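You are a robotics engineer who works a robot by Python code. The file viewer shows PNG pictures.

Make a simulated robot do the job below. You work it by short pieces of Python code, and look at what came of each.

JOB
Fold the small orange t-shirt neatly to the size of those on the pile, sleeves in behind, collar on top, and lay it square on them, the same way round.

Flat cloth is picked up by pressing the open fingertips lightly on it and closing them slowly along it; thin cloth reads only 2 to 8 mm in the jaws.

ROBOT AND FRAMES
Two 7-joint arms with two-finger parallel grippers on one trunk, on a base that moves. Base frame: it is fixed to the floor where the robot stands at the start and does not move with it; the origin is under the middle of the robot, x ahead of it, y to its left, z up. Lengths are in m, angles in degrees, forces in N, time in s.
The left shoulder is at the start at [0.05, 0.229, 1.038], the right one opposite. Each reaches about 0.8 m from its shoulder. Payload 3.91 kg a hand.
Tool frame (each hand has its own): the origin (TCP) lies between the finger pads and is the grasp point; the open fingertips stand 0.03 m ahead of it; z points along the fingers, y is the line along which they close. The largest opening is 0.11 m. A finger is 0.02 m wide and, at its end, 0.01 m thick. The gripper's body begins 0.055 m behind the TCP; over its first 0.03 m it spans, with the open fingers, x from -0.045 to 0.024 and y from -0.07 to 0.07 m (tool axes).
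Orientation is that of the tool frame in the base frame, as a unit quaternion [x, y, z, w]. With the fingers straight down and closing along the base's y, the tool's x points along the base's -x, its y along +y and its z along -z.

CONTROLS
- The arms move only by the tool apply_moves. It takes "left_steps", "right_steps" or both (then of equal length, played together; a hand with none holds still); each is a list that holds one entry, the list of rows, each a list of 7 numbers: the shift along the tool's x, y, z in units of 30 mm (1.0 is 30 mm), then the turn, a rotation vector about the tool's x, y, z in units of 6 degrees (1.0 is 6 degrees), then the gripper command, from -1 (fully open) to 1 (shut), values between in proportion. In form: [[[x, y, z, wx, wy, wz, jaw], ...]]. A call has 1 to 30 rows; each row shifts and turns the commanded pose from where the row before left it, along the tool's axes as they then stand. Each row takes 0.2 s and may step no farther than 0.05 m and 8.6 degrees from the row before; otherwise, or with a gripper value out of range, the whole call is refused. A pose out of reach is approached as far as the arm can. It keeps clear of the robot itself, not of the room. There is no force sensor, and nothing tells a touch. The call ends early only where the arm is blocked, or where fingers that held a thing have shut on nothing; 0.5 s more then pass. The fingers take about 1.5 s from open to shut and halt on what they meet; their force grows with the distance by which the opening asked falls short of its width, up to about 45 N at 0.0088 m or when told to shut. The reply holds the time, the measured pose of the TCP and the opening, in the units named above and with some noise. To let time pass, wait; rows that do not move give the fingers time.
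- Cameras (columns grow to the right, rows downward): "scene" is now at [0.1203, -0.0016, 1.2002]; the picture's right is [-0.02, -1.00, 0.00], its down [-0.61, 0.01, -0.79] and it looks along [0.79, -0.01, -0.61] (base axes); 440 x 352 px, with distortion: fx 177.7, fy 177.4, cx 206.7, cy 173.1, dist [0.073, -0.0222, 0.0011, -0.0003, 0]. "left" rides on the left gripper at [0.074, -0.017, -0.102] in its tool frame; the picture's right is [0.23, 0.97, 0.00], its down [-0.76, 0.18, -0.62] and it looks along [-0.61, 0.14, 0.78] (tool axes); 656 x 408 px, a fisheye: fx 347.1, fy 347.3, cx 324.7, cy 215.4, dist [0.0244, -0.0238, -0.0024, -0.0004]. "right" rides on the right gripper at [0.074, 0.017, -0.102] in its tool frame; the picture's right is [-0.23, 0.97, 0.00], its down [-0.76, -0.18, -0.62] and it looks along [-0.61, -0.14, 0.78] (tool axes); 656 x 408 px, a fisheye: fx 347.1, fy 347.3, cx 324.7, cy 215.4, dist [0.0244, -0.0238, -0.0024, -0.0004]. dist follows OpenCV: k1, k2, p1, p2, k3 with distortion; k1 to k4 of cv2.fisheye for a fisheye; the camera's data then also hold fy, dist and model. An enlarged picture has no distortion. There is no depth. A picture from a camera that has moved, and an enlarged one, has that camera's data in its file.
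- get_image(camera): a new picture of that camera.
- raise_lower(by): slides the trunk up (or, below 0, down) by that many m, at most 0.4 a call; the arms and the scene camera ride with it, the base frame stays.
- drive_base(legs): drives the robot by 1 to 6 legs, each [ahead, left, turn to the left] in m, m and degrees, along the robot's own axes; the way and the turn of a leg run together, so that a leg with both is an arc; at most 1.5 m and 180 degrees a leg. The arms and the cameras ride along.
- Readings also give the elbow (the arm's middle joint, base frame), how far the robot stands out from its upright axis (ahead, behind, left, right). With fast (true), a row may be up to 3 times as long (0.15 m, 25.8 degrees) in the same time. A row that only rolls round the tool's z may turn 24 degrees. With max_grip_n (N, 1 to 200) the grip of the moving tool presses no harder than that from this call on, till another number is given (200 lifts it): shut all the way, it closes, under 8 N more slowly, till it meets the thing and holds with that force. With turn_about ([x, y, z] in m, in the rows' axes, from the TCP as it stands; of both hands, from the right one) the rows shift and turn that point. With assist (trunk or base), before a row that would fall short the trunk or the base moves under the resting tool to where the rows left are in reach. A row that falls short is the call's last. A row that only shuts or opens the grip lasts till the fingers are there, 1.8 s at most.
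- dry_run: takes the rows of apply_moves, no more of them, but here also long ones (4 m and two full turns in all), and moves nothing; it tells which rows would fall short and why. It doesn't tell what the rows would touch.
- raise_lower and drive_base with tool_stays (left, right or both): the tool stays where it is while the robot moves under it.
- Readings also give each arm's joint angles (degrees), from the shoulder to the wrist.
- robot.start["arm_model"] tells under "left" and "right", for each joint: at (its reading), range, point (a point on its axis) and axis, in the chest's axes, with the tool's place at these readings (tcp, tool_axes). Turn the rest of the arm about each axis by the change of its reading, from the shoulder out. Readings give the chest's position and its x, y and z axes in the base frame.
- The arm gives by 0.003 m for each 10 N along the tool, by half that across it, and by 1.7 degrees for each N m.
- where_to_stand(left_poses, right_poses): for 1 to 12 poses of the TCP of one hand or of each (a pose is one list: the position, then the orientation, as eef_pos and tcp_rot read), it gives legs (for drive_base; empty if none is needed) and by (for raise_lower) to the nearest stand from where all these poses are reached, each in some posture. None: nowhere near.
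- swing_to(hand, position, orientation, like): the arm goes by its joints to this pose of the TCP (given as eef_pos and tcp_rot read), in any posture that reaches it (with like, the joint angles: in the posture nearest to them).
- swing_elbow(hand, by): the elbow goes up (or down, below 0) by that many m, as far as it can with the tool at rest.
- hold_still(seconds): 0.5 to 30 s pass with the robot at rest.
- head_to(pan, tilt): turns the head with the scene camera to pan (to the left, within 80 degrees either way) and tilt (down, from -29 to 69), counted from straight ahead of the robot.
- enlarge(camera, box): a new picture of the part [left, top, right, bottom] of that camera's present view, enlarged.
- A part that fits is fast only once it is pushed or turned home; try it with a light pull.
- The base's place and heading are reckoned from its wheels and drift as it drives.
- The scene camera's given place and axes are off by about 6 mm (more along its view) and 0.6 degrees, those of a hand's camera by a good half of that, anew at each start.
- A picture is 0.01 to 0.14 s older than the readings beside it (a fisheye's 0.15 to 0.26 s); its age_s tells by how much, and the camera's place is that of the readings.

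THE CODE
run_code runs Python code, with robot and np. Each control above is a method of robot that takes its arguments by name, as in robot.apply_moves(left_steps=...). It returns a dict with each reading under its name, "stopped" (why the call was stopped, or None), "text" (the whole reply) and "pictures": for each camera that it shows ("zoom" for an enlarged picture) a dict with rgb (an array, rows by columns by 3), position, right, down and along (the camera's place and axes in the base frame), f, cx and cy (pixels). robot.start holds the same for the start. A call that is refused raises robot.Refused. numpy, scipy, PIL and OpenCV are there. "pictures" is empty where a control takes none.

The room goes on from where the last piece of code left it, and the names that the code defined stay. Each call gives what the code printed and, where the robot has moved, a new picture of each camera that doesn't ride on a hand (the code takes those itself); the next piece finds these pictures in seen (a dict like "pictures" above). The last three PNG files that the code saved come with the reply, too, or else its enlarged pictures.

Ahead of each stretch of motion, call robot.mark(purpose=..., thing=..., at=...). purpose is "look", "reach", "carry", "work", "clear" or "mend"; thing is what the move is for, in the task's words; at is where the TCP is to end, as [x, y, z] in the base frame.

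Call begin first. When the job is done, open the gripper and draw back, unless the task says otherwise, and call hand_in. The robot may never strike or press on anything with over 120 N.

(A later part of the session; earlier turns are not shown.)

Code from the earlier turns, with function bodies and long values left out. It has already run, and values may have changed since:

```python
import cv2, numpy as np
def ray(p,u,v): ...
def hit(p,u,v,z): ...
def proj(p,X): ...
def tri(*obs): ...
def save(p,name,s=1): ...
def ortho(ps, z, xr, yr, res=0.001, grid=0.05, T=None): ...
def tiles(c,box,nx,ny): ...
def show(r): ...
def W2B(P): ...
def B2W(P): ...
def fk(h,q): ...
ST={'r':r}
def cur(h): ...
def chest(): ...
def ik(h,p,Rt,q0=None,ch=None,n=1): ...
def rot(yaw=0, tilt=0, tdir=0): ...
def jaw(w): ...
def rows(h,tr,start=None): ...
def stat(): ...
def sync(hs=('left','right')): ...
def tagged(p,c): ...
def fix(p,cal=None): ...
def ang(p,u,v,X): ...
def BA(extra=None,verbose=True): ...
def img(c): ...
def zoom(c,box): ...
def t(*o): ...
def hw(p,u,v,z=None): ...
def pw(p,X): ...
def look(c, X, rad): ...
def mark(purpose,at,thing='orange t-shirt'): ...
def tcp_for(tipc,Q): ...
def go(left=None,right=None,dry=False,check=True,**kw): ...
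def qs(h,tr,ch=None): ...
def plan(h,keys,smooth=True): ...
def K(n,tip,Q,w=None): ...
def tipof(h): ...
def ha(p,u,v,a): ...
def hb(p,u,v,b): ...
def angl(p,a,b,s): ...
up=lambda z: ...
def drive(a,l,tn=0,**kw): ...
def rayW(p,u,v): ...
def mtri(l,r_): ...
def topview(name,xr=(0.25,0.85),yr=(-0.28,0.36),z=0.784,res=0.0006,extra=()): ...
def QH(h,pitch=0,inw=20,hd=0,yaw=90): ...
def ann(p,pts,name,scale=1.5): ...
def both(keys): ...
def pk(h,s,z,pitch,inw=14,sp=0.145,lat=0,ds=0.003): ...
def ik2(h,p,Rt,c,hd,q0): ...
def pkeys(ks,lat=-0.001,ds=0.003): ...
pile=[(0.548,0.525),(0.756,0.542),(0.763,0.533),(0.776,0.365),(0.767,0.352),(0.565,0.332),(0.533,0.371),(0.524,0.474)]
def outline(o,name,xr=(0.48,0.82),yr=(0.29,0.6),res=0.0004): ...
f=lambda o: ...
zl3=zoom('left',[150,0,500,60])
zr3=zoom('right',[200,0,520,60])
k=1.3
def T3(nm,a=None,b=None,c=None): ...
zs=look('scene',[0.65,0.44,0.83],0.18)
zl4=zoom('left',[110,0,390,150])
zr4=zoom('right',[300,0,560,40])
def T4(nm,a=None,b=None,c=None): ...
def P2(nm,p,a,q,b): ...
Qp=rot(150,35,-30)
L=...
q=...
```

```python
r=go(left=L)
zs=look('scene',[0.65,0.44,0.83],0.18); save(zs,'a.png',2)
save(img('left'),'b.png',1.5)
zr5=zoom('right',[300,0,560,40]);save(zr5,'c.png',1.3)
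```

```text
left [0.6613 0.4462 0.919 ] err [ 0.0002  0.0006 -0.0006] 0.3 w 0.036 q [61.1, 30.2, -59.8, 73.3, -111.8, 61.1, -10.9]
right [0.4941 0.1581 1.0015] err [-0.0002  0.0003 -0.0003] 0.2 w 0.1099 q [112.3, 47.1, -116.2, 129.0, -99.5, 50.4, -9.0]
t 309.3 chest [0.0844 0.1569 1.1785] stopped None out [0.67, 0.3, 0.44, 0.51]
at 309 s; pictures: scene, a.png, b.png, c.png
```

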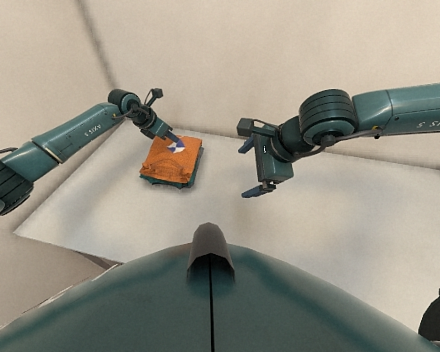

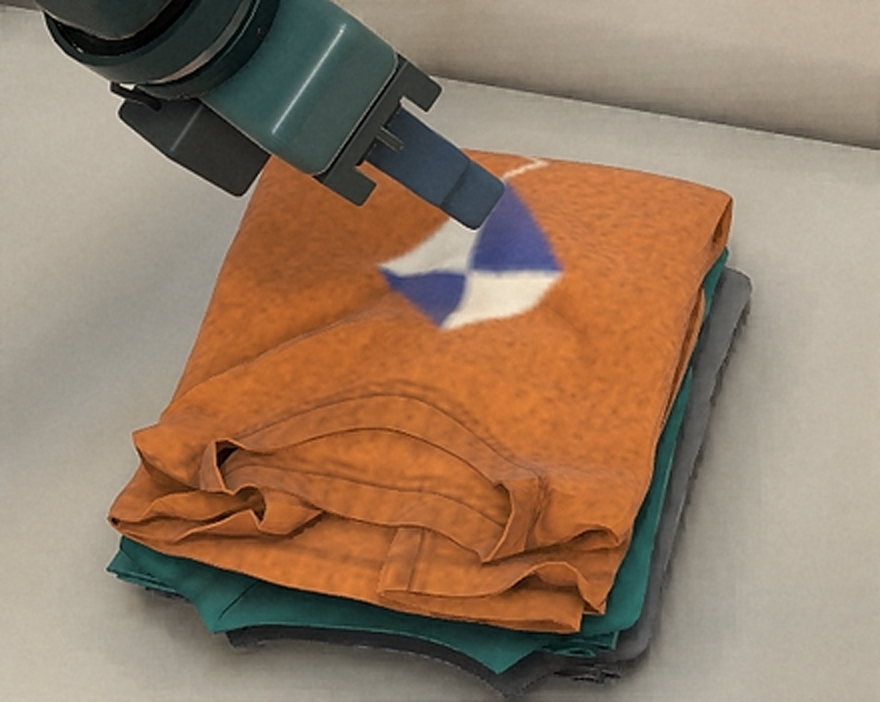

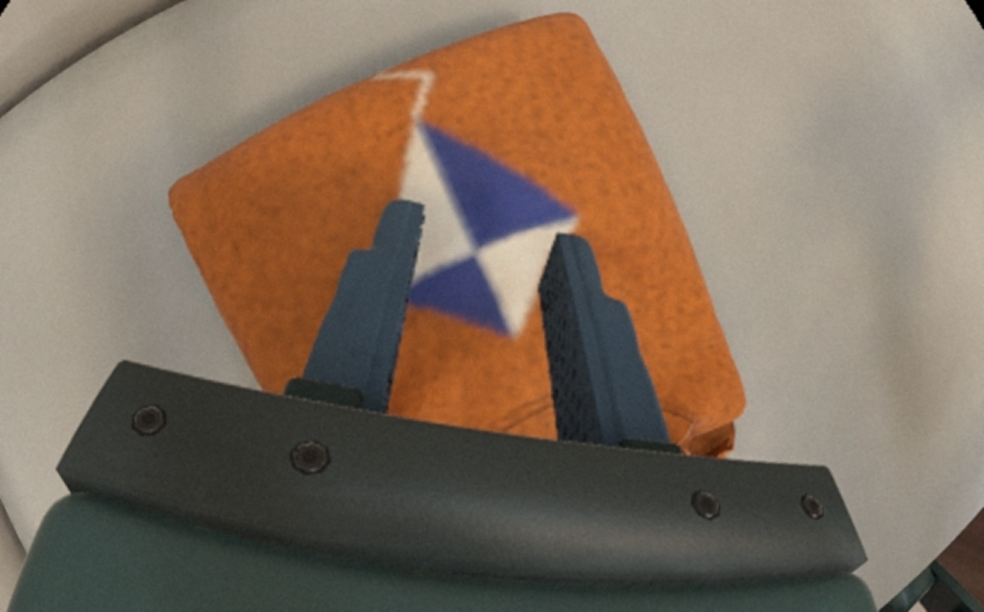

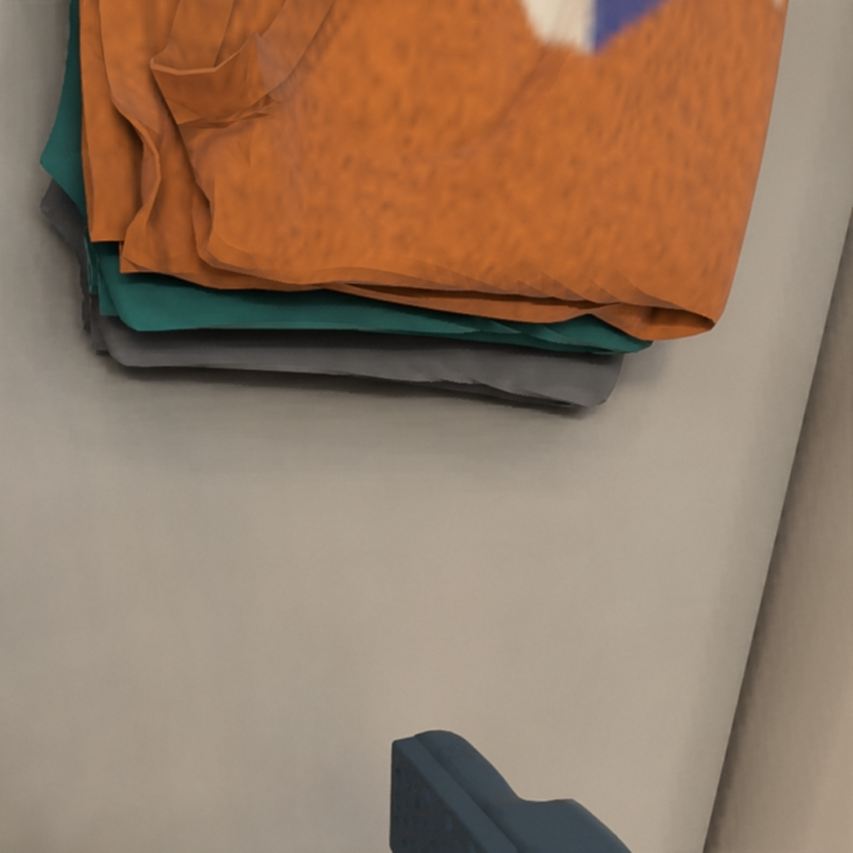

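```python
pl=img('left')
def T5(nm,a=None,b=None,c=None):
    L=[]
    if a:L.append((zs,a[0]/2,a[1]/2))
    if b:L.append((pl,b[0]/1.5,b[1]/1.5))
    if c:L.append((zr5,c[0]/k,c[1]/k))
    print(nm,end=' ');t(*L)
T5('kite R',(564,271),(579,218),(592,55))
T5('kite ctr',(469,272),(477,250))
T5('kite near',(442,330),(516,338))
T5('kite far',(507,178),(419,120))
T5('kite L',(377,267),(405,303))
T5('string',(545,161),(431,74))
T5('far R',(727,193),(575,15))
T5('sh R',(620,536),(745,405))
o=ortho([fix(pl)],0.84,(0.48,0.82),(0.29,0.6),res=0.0004,grid=0.02,T=W2B)
pile=[(a-0.011,b) for a,b in pile];outline(o,'a.png')
```

```text
kite R [0.6747 0.3956 0.8612] [0.0007 0.0032 0.0032]
kite ctr [0.6769 0.4342 0.8514] [0.0028 0.0028]
kite near [0.6413 0.4313 0.8529] [0.0026 0.0026]
kite far [0.7297 0.4384 0.8566] [0.0021 0.0021]
kite L [0.667 0.467 0.854] [0.004 0.004]
string [0.7464 0.4281 0.8552] [0.0022 0.0022]
far R [0.7638 0.3555 0.8406] [0.0013 0.0013]
sh R [0.5712 0.3377 0.8422] [0.003 0.003]
at 309 s; pictures: a.png
```

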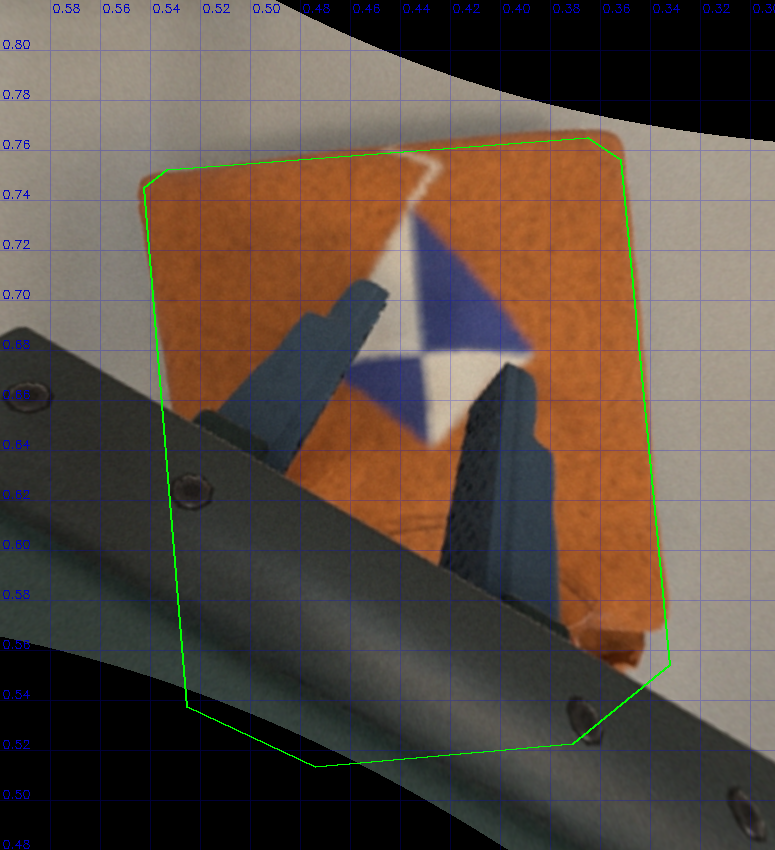

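```python
Qs=rot(172,30,-8)
mark('work',tcp_for([0.573,0.495,0.83],Qs))
L=[K(3,[0.692,0.412,0.875],Qp,0.036),K(4,[0.694,0.410,0.836],Qp,0.036),K(2,[0.694,0.410,0.836],Qp,0.036),K(3,[0.685,0.418,0.882],Qp,0.036),
   K(6,[0.592,0.493,0.882],Qs,0.028),K(4,[0.576,0.495,0.839],Qs,0.028),K(2,[0.574,0.495,0.830],Qs,0.028),K(2,[0.574,0.495,0.830],Qs,0.028),K(3,[0.568,0.495,0.875],Qs,0.028)]
r=go(left=L)
tL=[0.485,0.50,0.985];QLf=rot(160,22,-20)
q,e,el,wb,d=ik2('left',tcp_for(tL,QLf),QLf,chest()[0],14.55,np.array(ST['r']['left_joint angles']));print(el.round(3),round(wb,3))
assert wb<0.703
mark('clear',tcp_for(tL,QLf))
r=go(left=[K(8,tL,QLf,0.11)])
print(B2W(r['left_elbow']))
zs=look('scene',[0.65,0.44,0.83],0.18); save(zs,'a.png',2)
pl=img('left');save(pl,'b.png',1.5)
zr5=zoom('right',[300,0,560,40]);save(zr5,'c.png',1.3)
```

```text
left [0.5526 0.4979 0.9002] err [-0.0005  0.0008 -0.0008] 0.5 w 0.027 q [51.0, 48.6, -59.3, 101.7, -126.5, 66.5, 24.8]
right [0.4948 0.1582 1.0017] err [ 0.0005  0.0004 -0.0001] 0.2 w 0.1099 q [112.3, 47.1, -116.2, 128.8, -99.4, 50.4, -9.2]
t 315.4 chest [0.0844 0.1569 1.1785] stopped None out [0.57, 0.3, 0.52, 0.51]
[0.162 0.68  1.105] 0.691
left [0.4741 0.5047 1.0118] err [-0.0004  0.0009 -0.001 ] 0.3 w 0.1099 q [60.6, 59.8, -52.5, 115.8, -104.2, 84.9, 15.1]
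right [0.4948 0.1581 1.0017] err [ 0.0005  0.0003 -0.0001] 0.2 w 0.1099 q [112.3, 47.1, -116.2, 128.8, -99.4, 50.4, -9.2]
t 317.4 chest [0.0843 0.1569 1.1785] stopped None out [0.52, 0.3, 0.56, 0.51]
[0.1599 0.6815 1.1061]
at 317 s; pictures: scene, a.png, b.png, c.png
```

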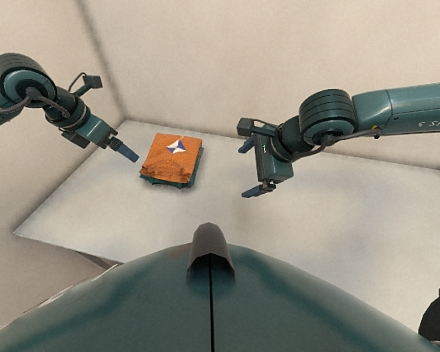

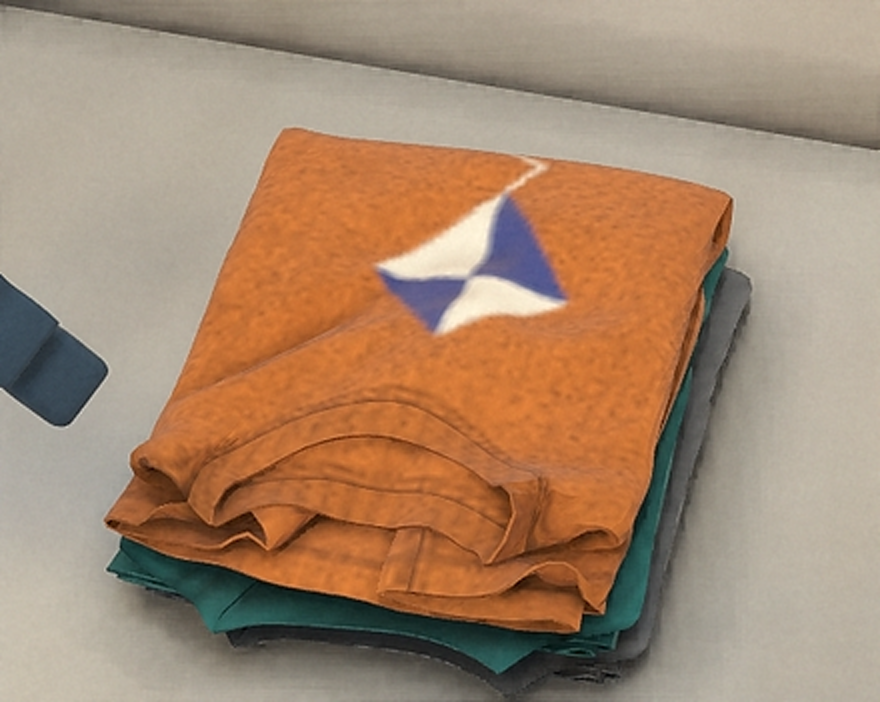

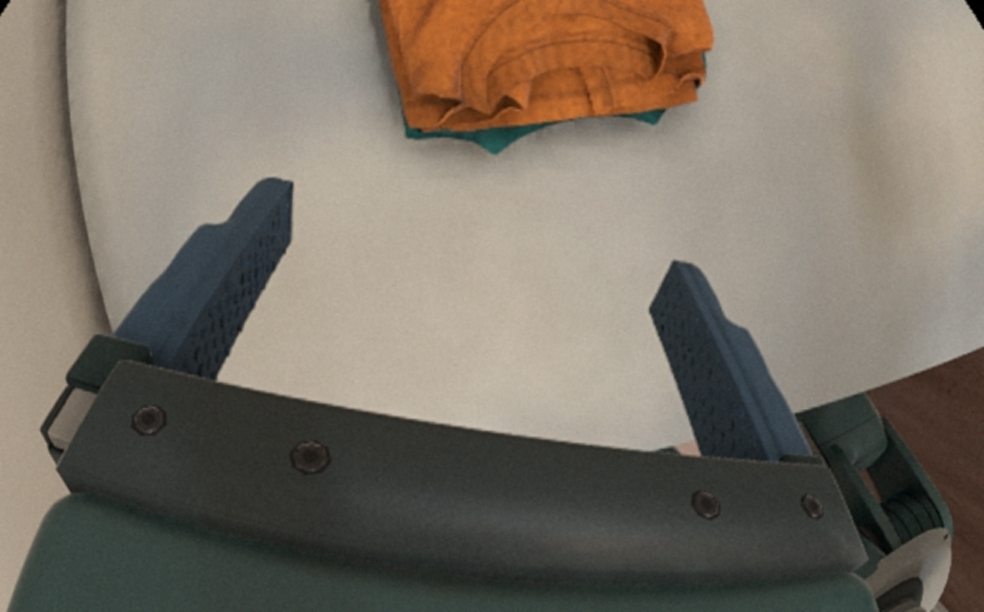

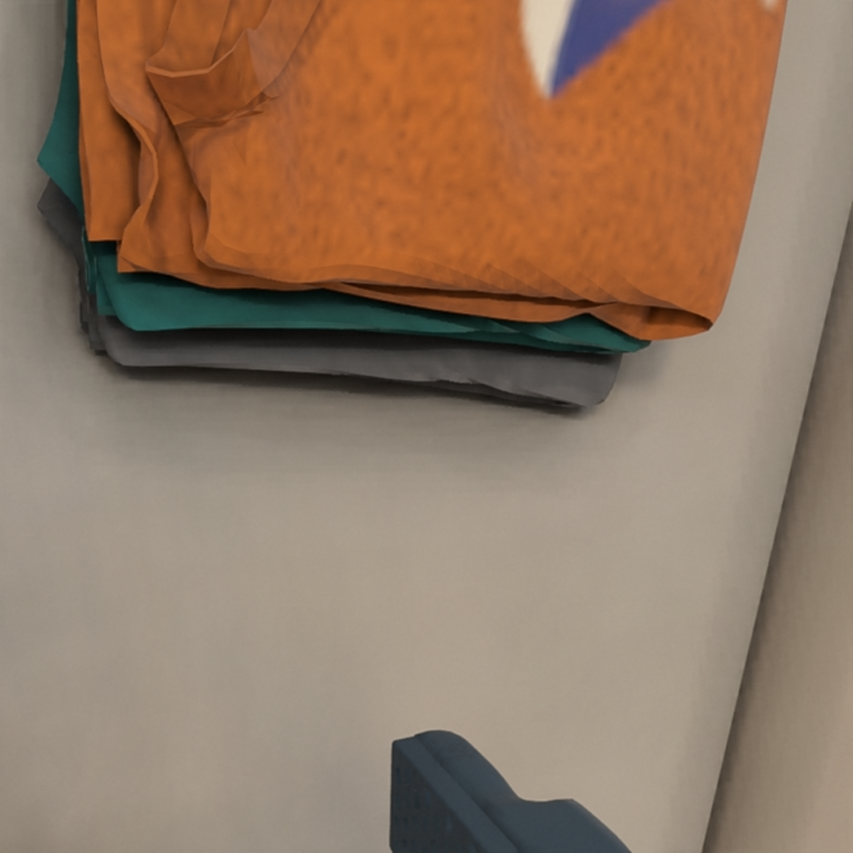

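```python
zl6=zoom('left',[200,0,520,40]);save(zl6,'b.png',1.3)
t((zs,567/2,302/2),(zr5,549/k,97/k))
t((zs,499/2,673/2),(zr5,39/k,161/k))
o=ortho([fix(zs)],0.838,(0.48,0.82),(0.29,0.6),res=0.0004,grid=0.02,T=W2B);outline(o,'a.png')
```

```text
[0.6693 0.3937 0.8499] [0.0009 0.0009]
[0.5195 0.3693 0.8153] [0.0002 0.0002]
at 317 s; pictures: b.png, a.png
```

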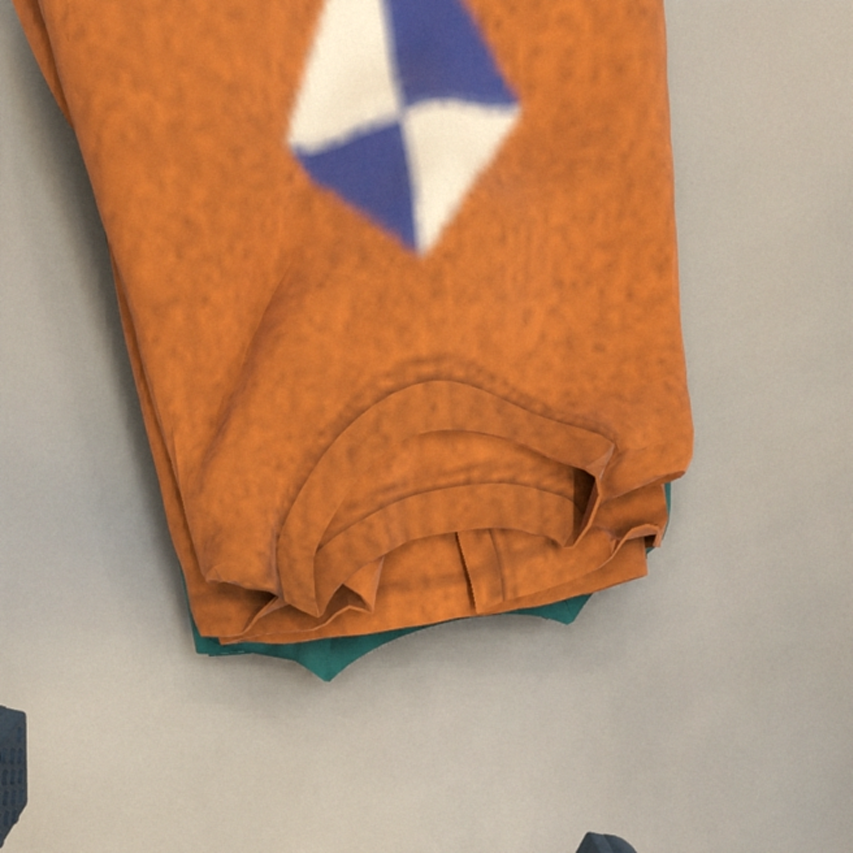

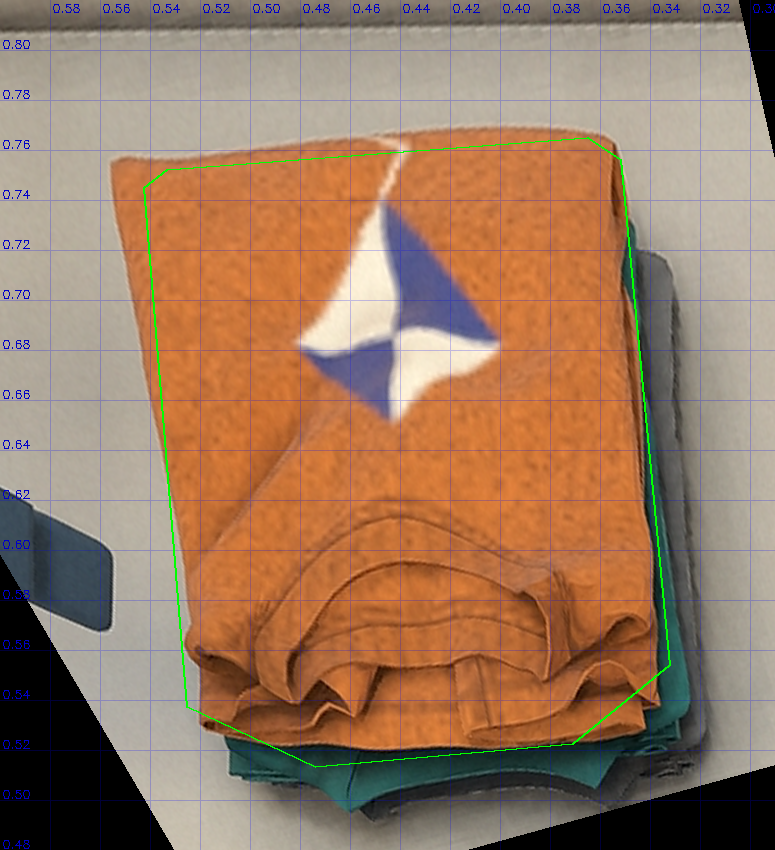

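Request:
hand_in()

```text
Handed in.
```

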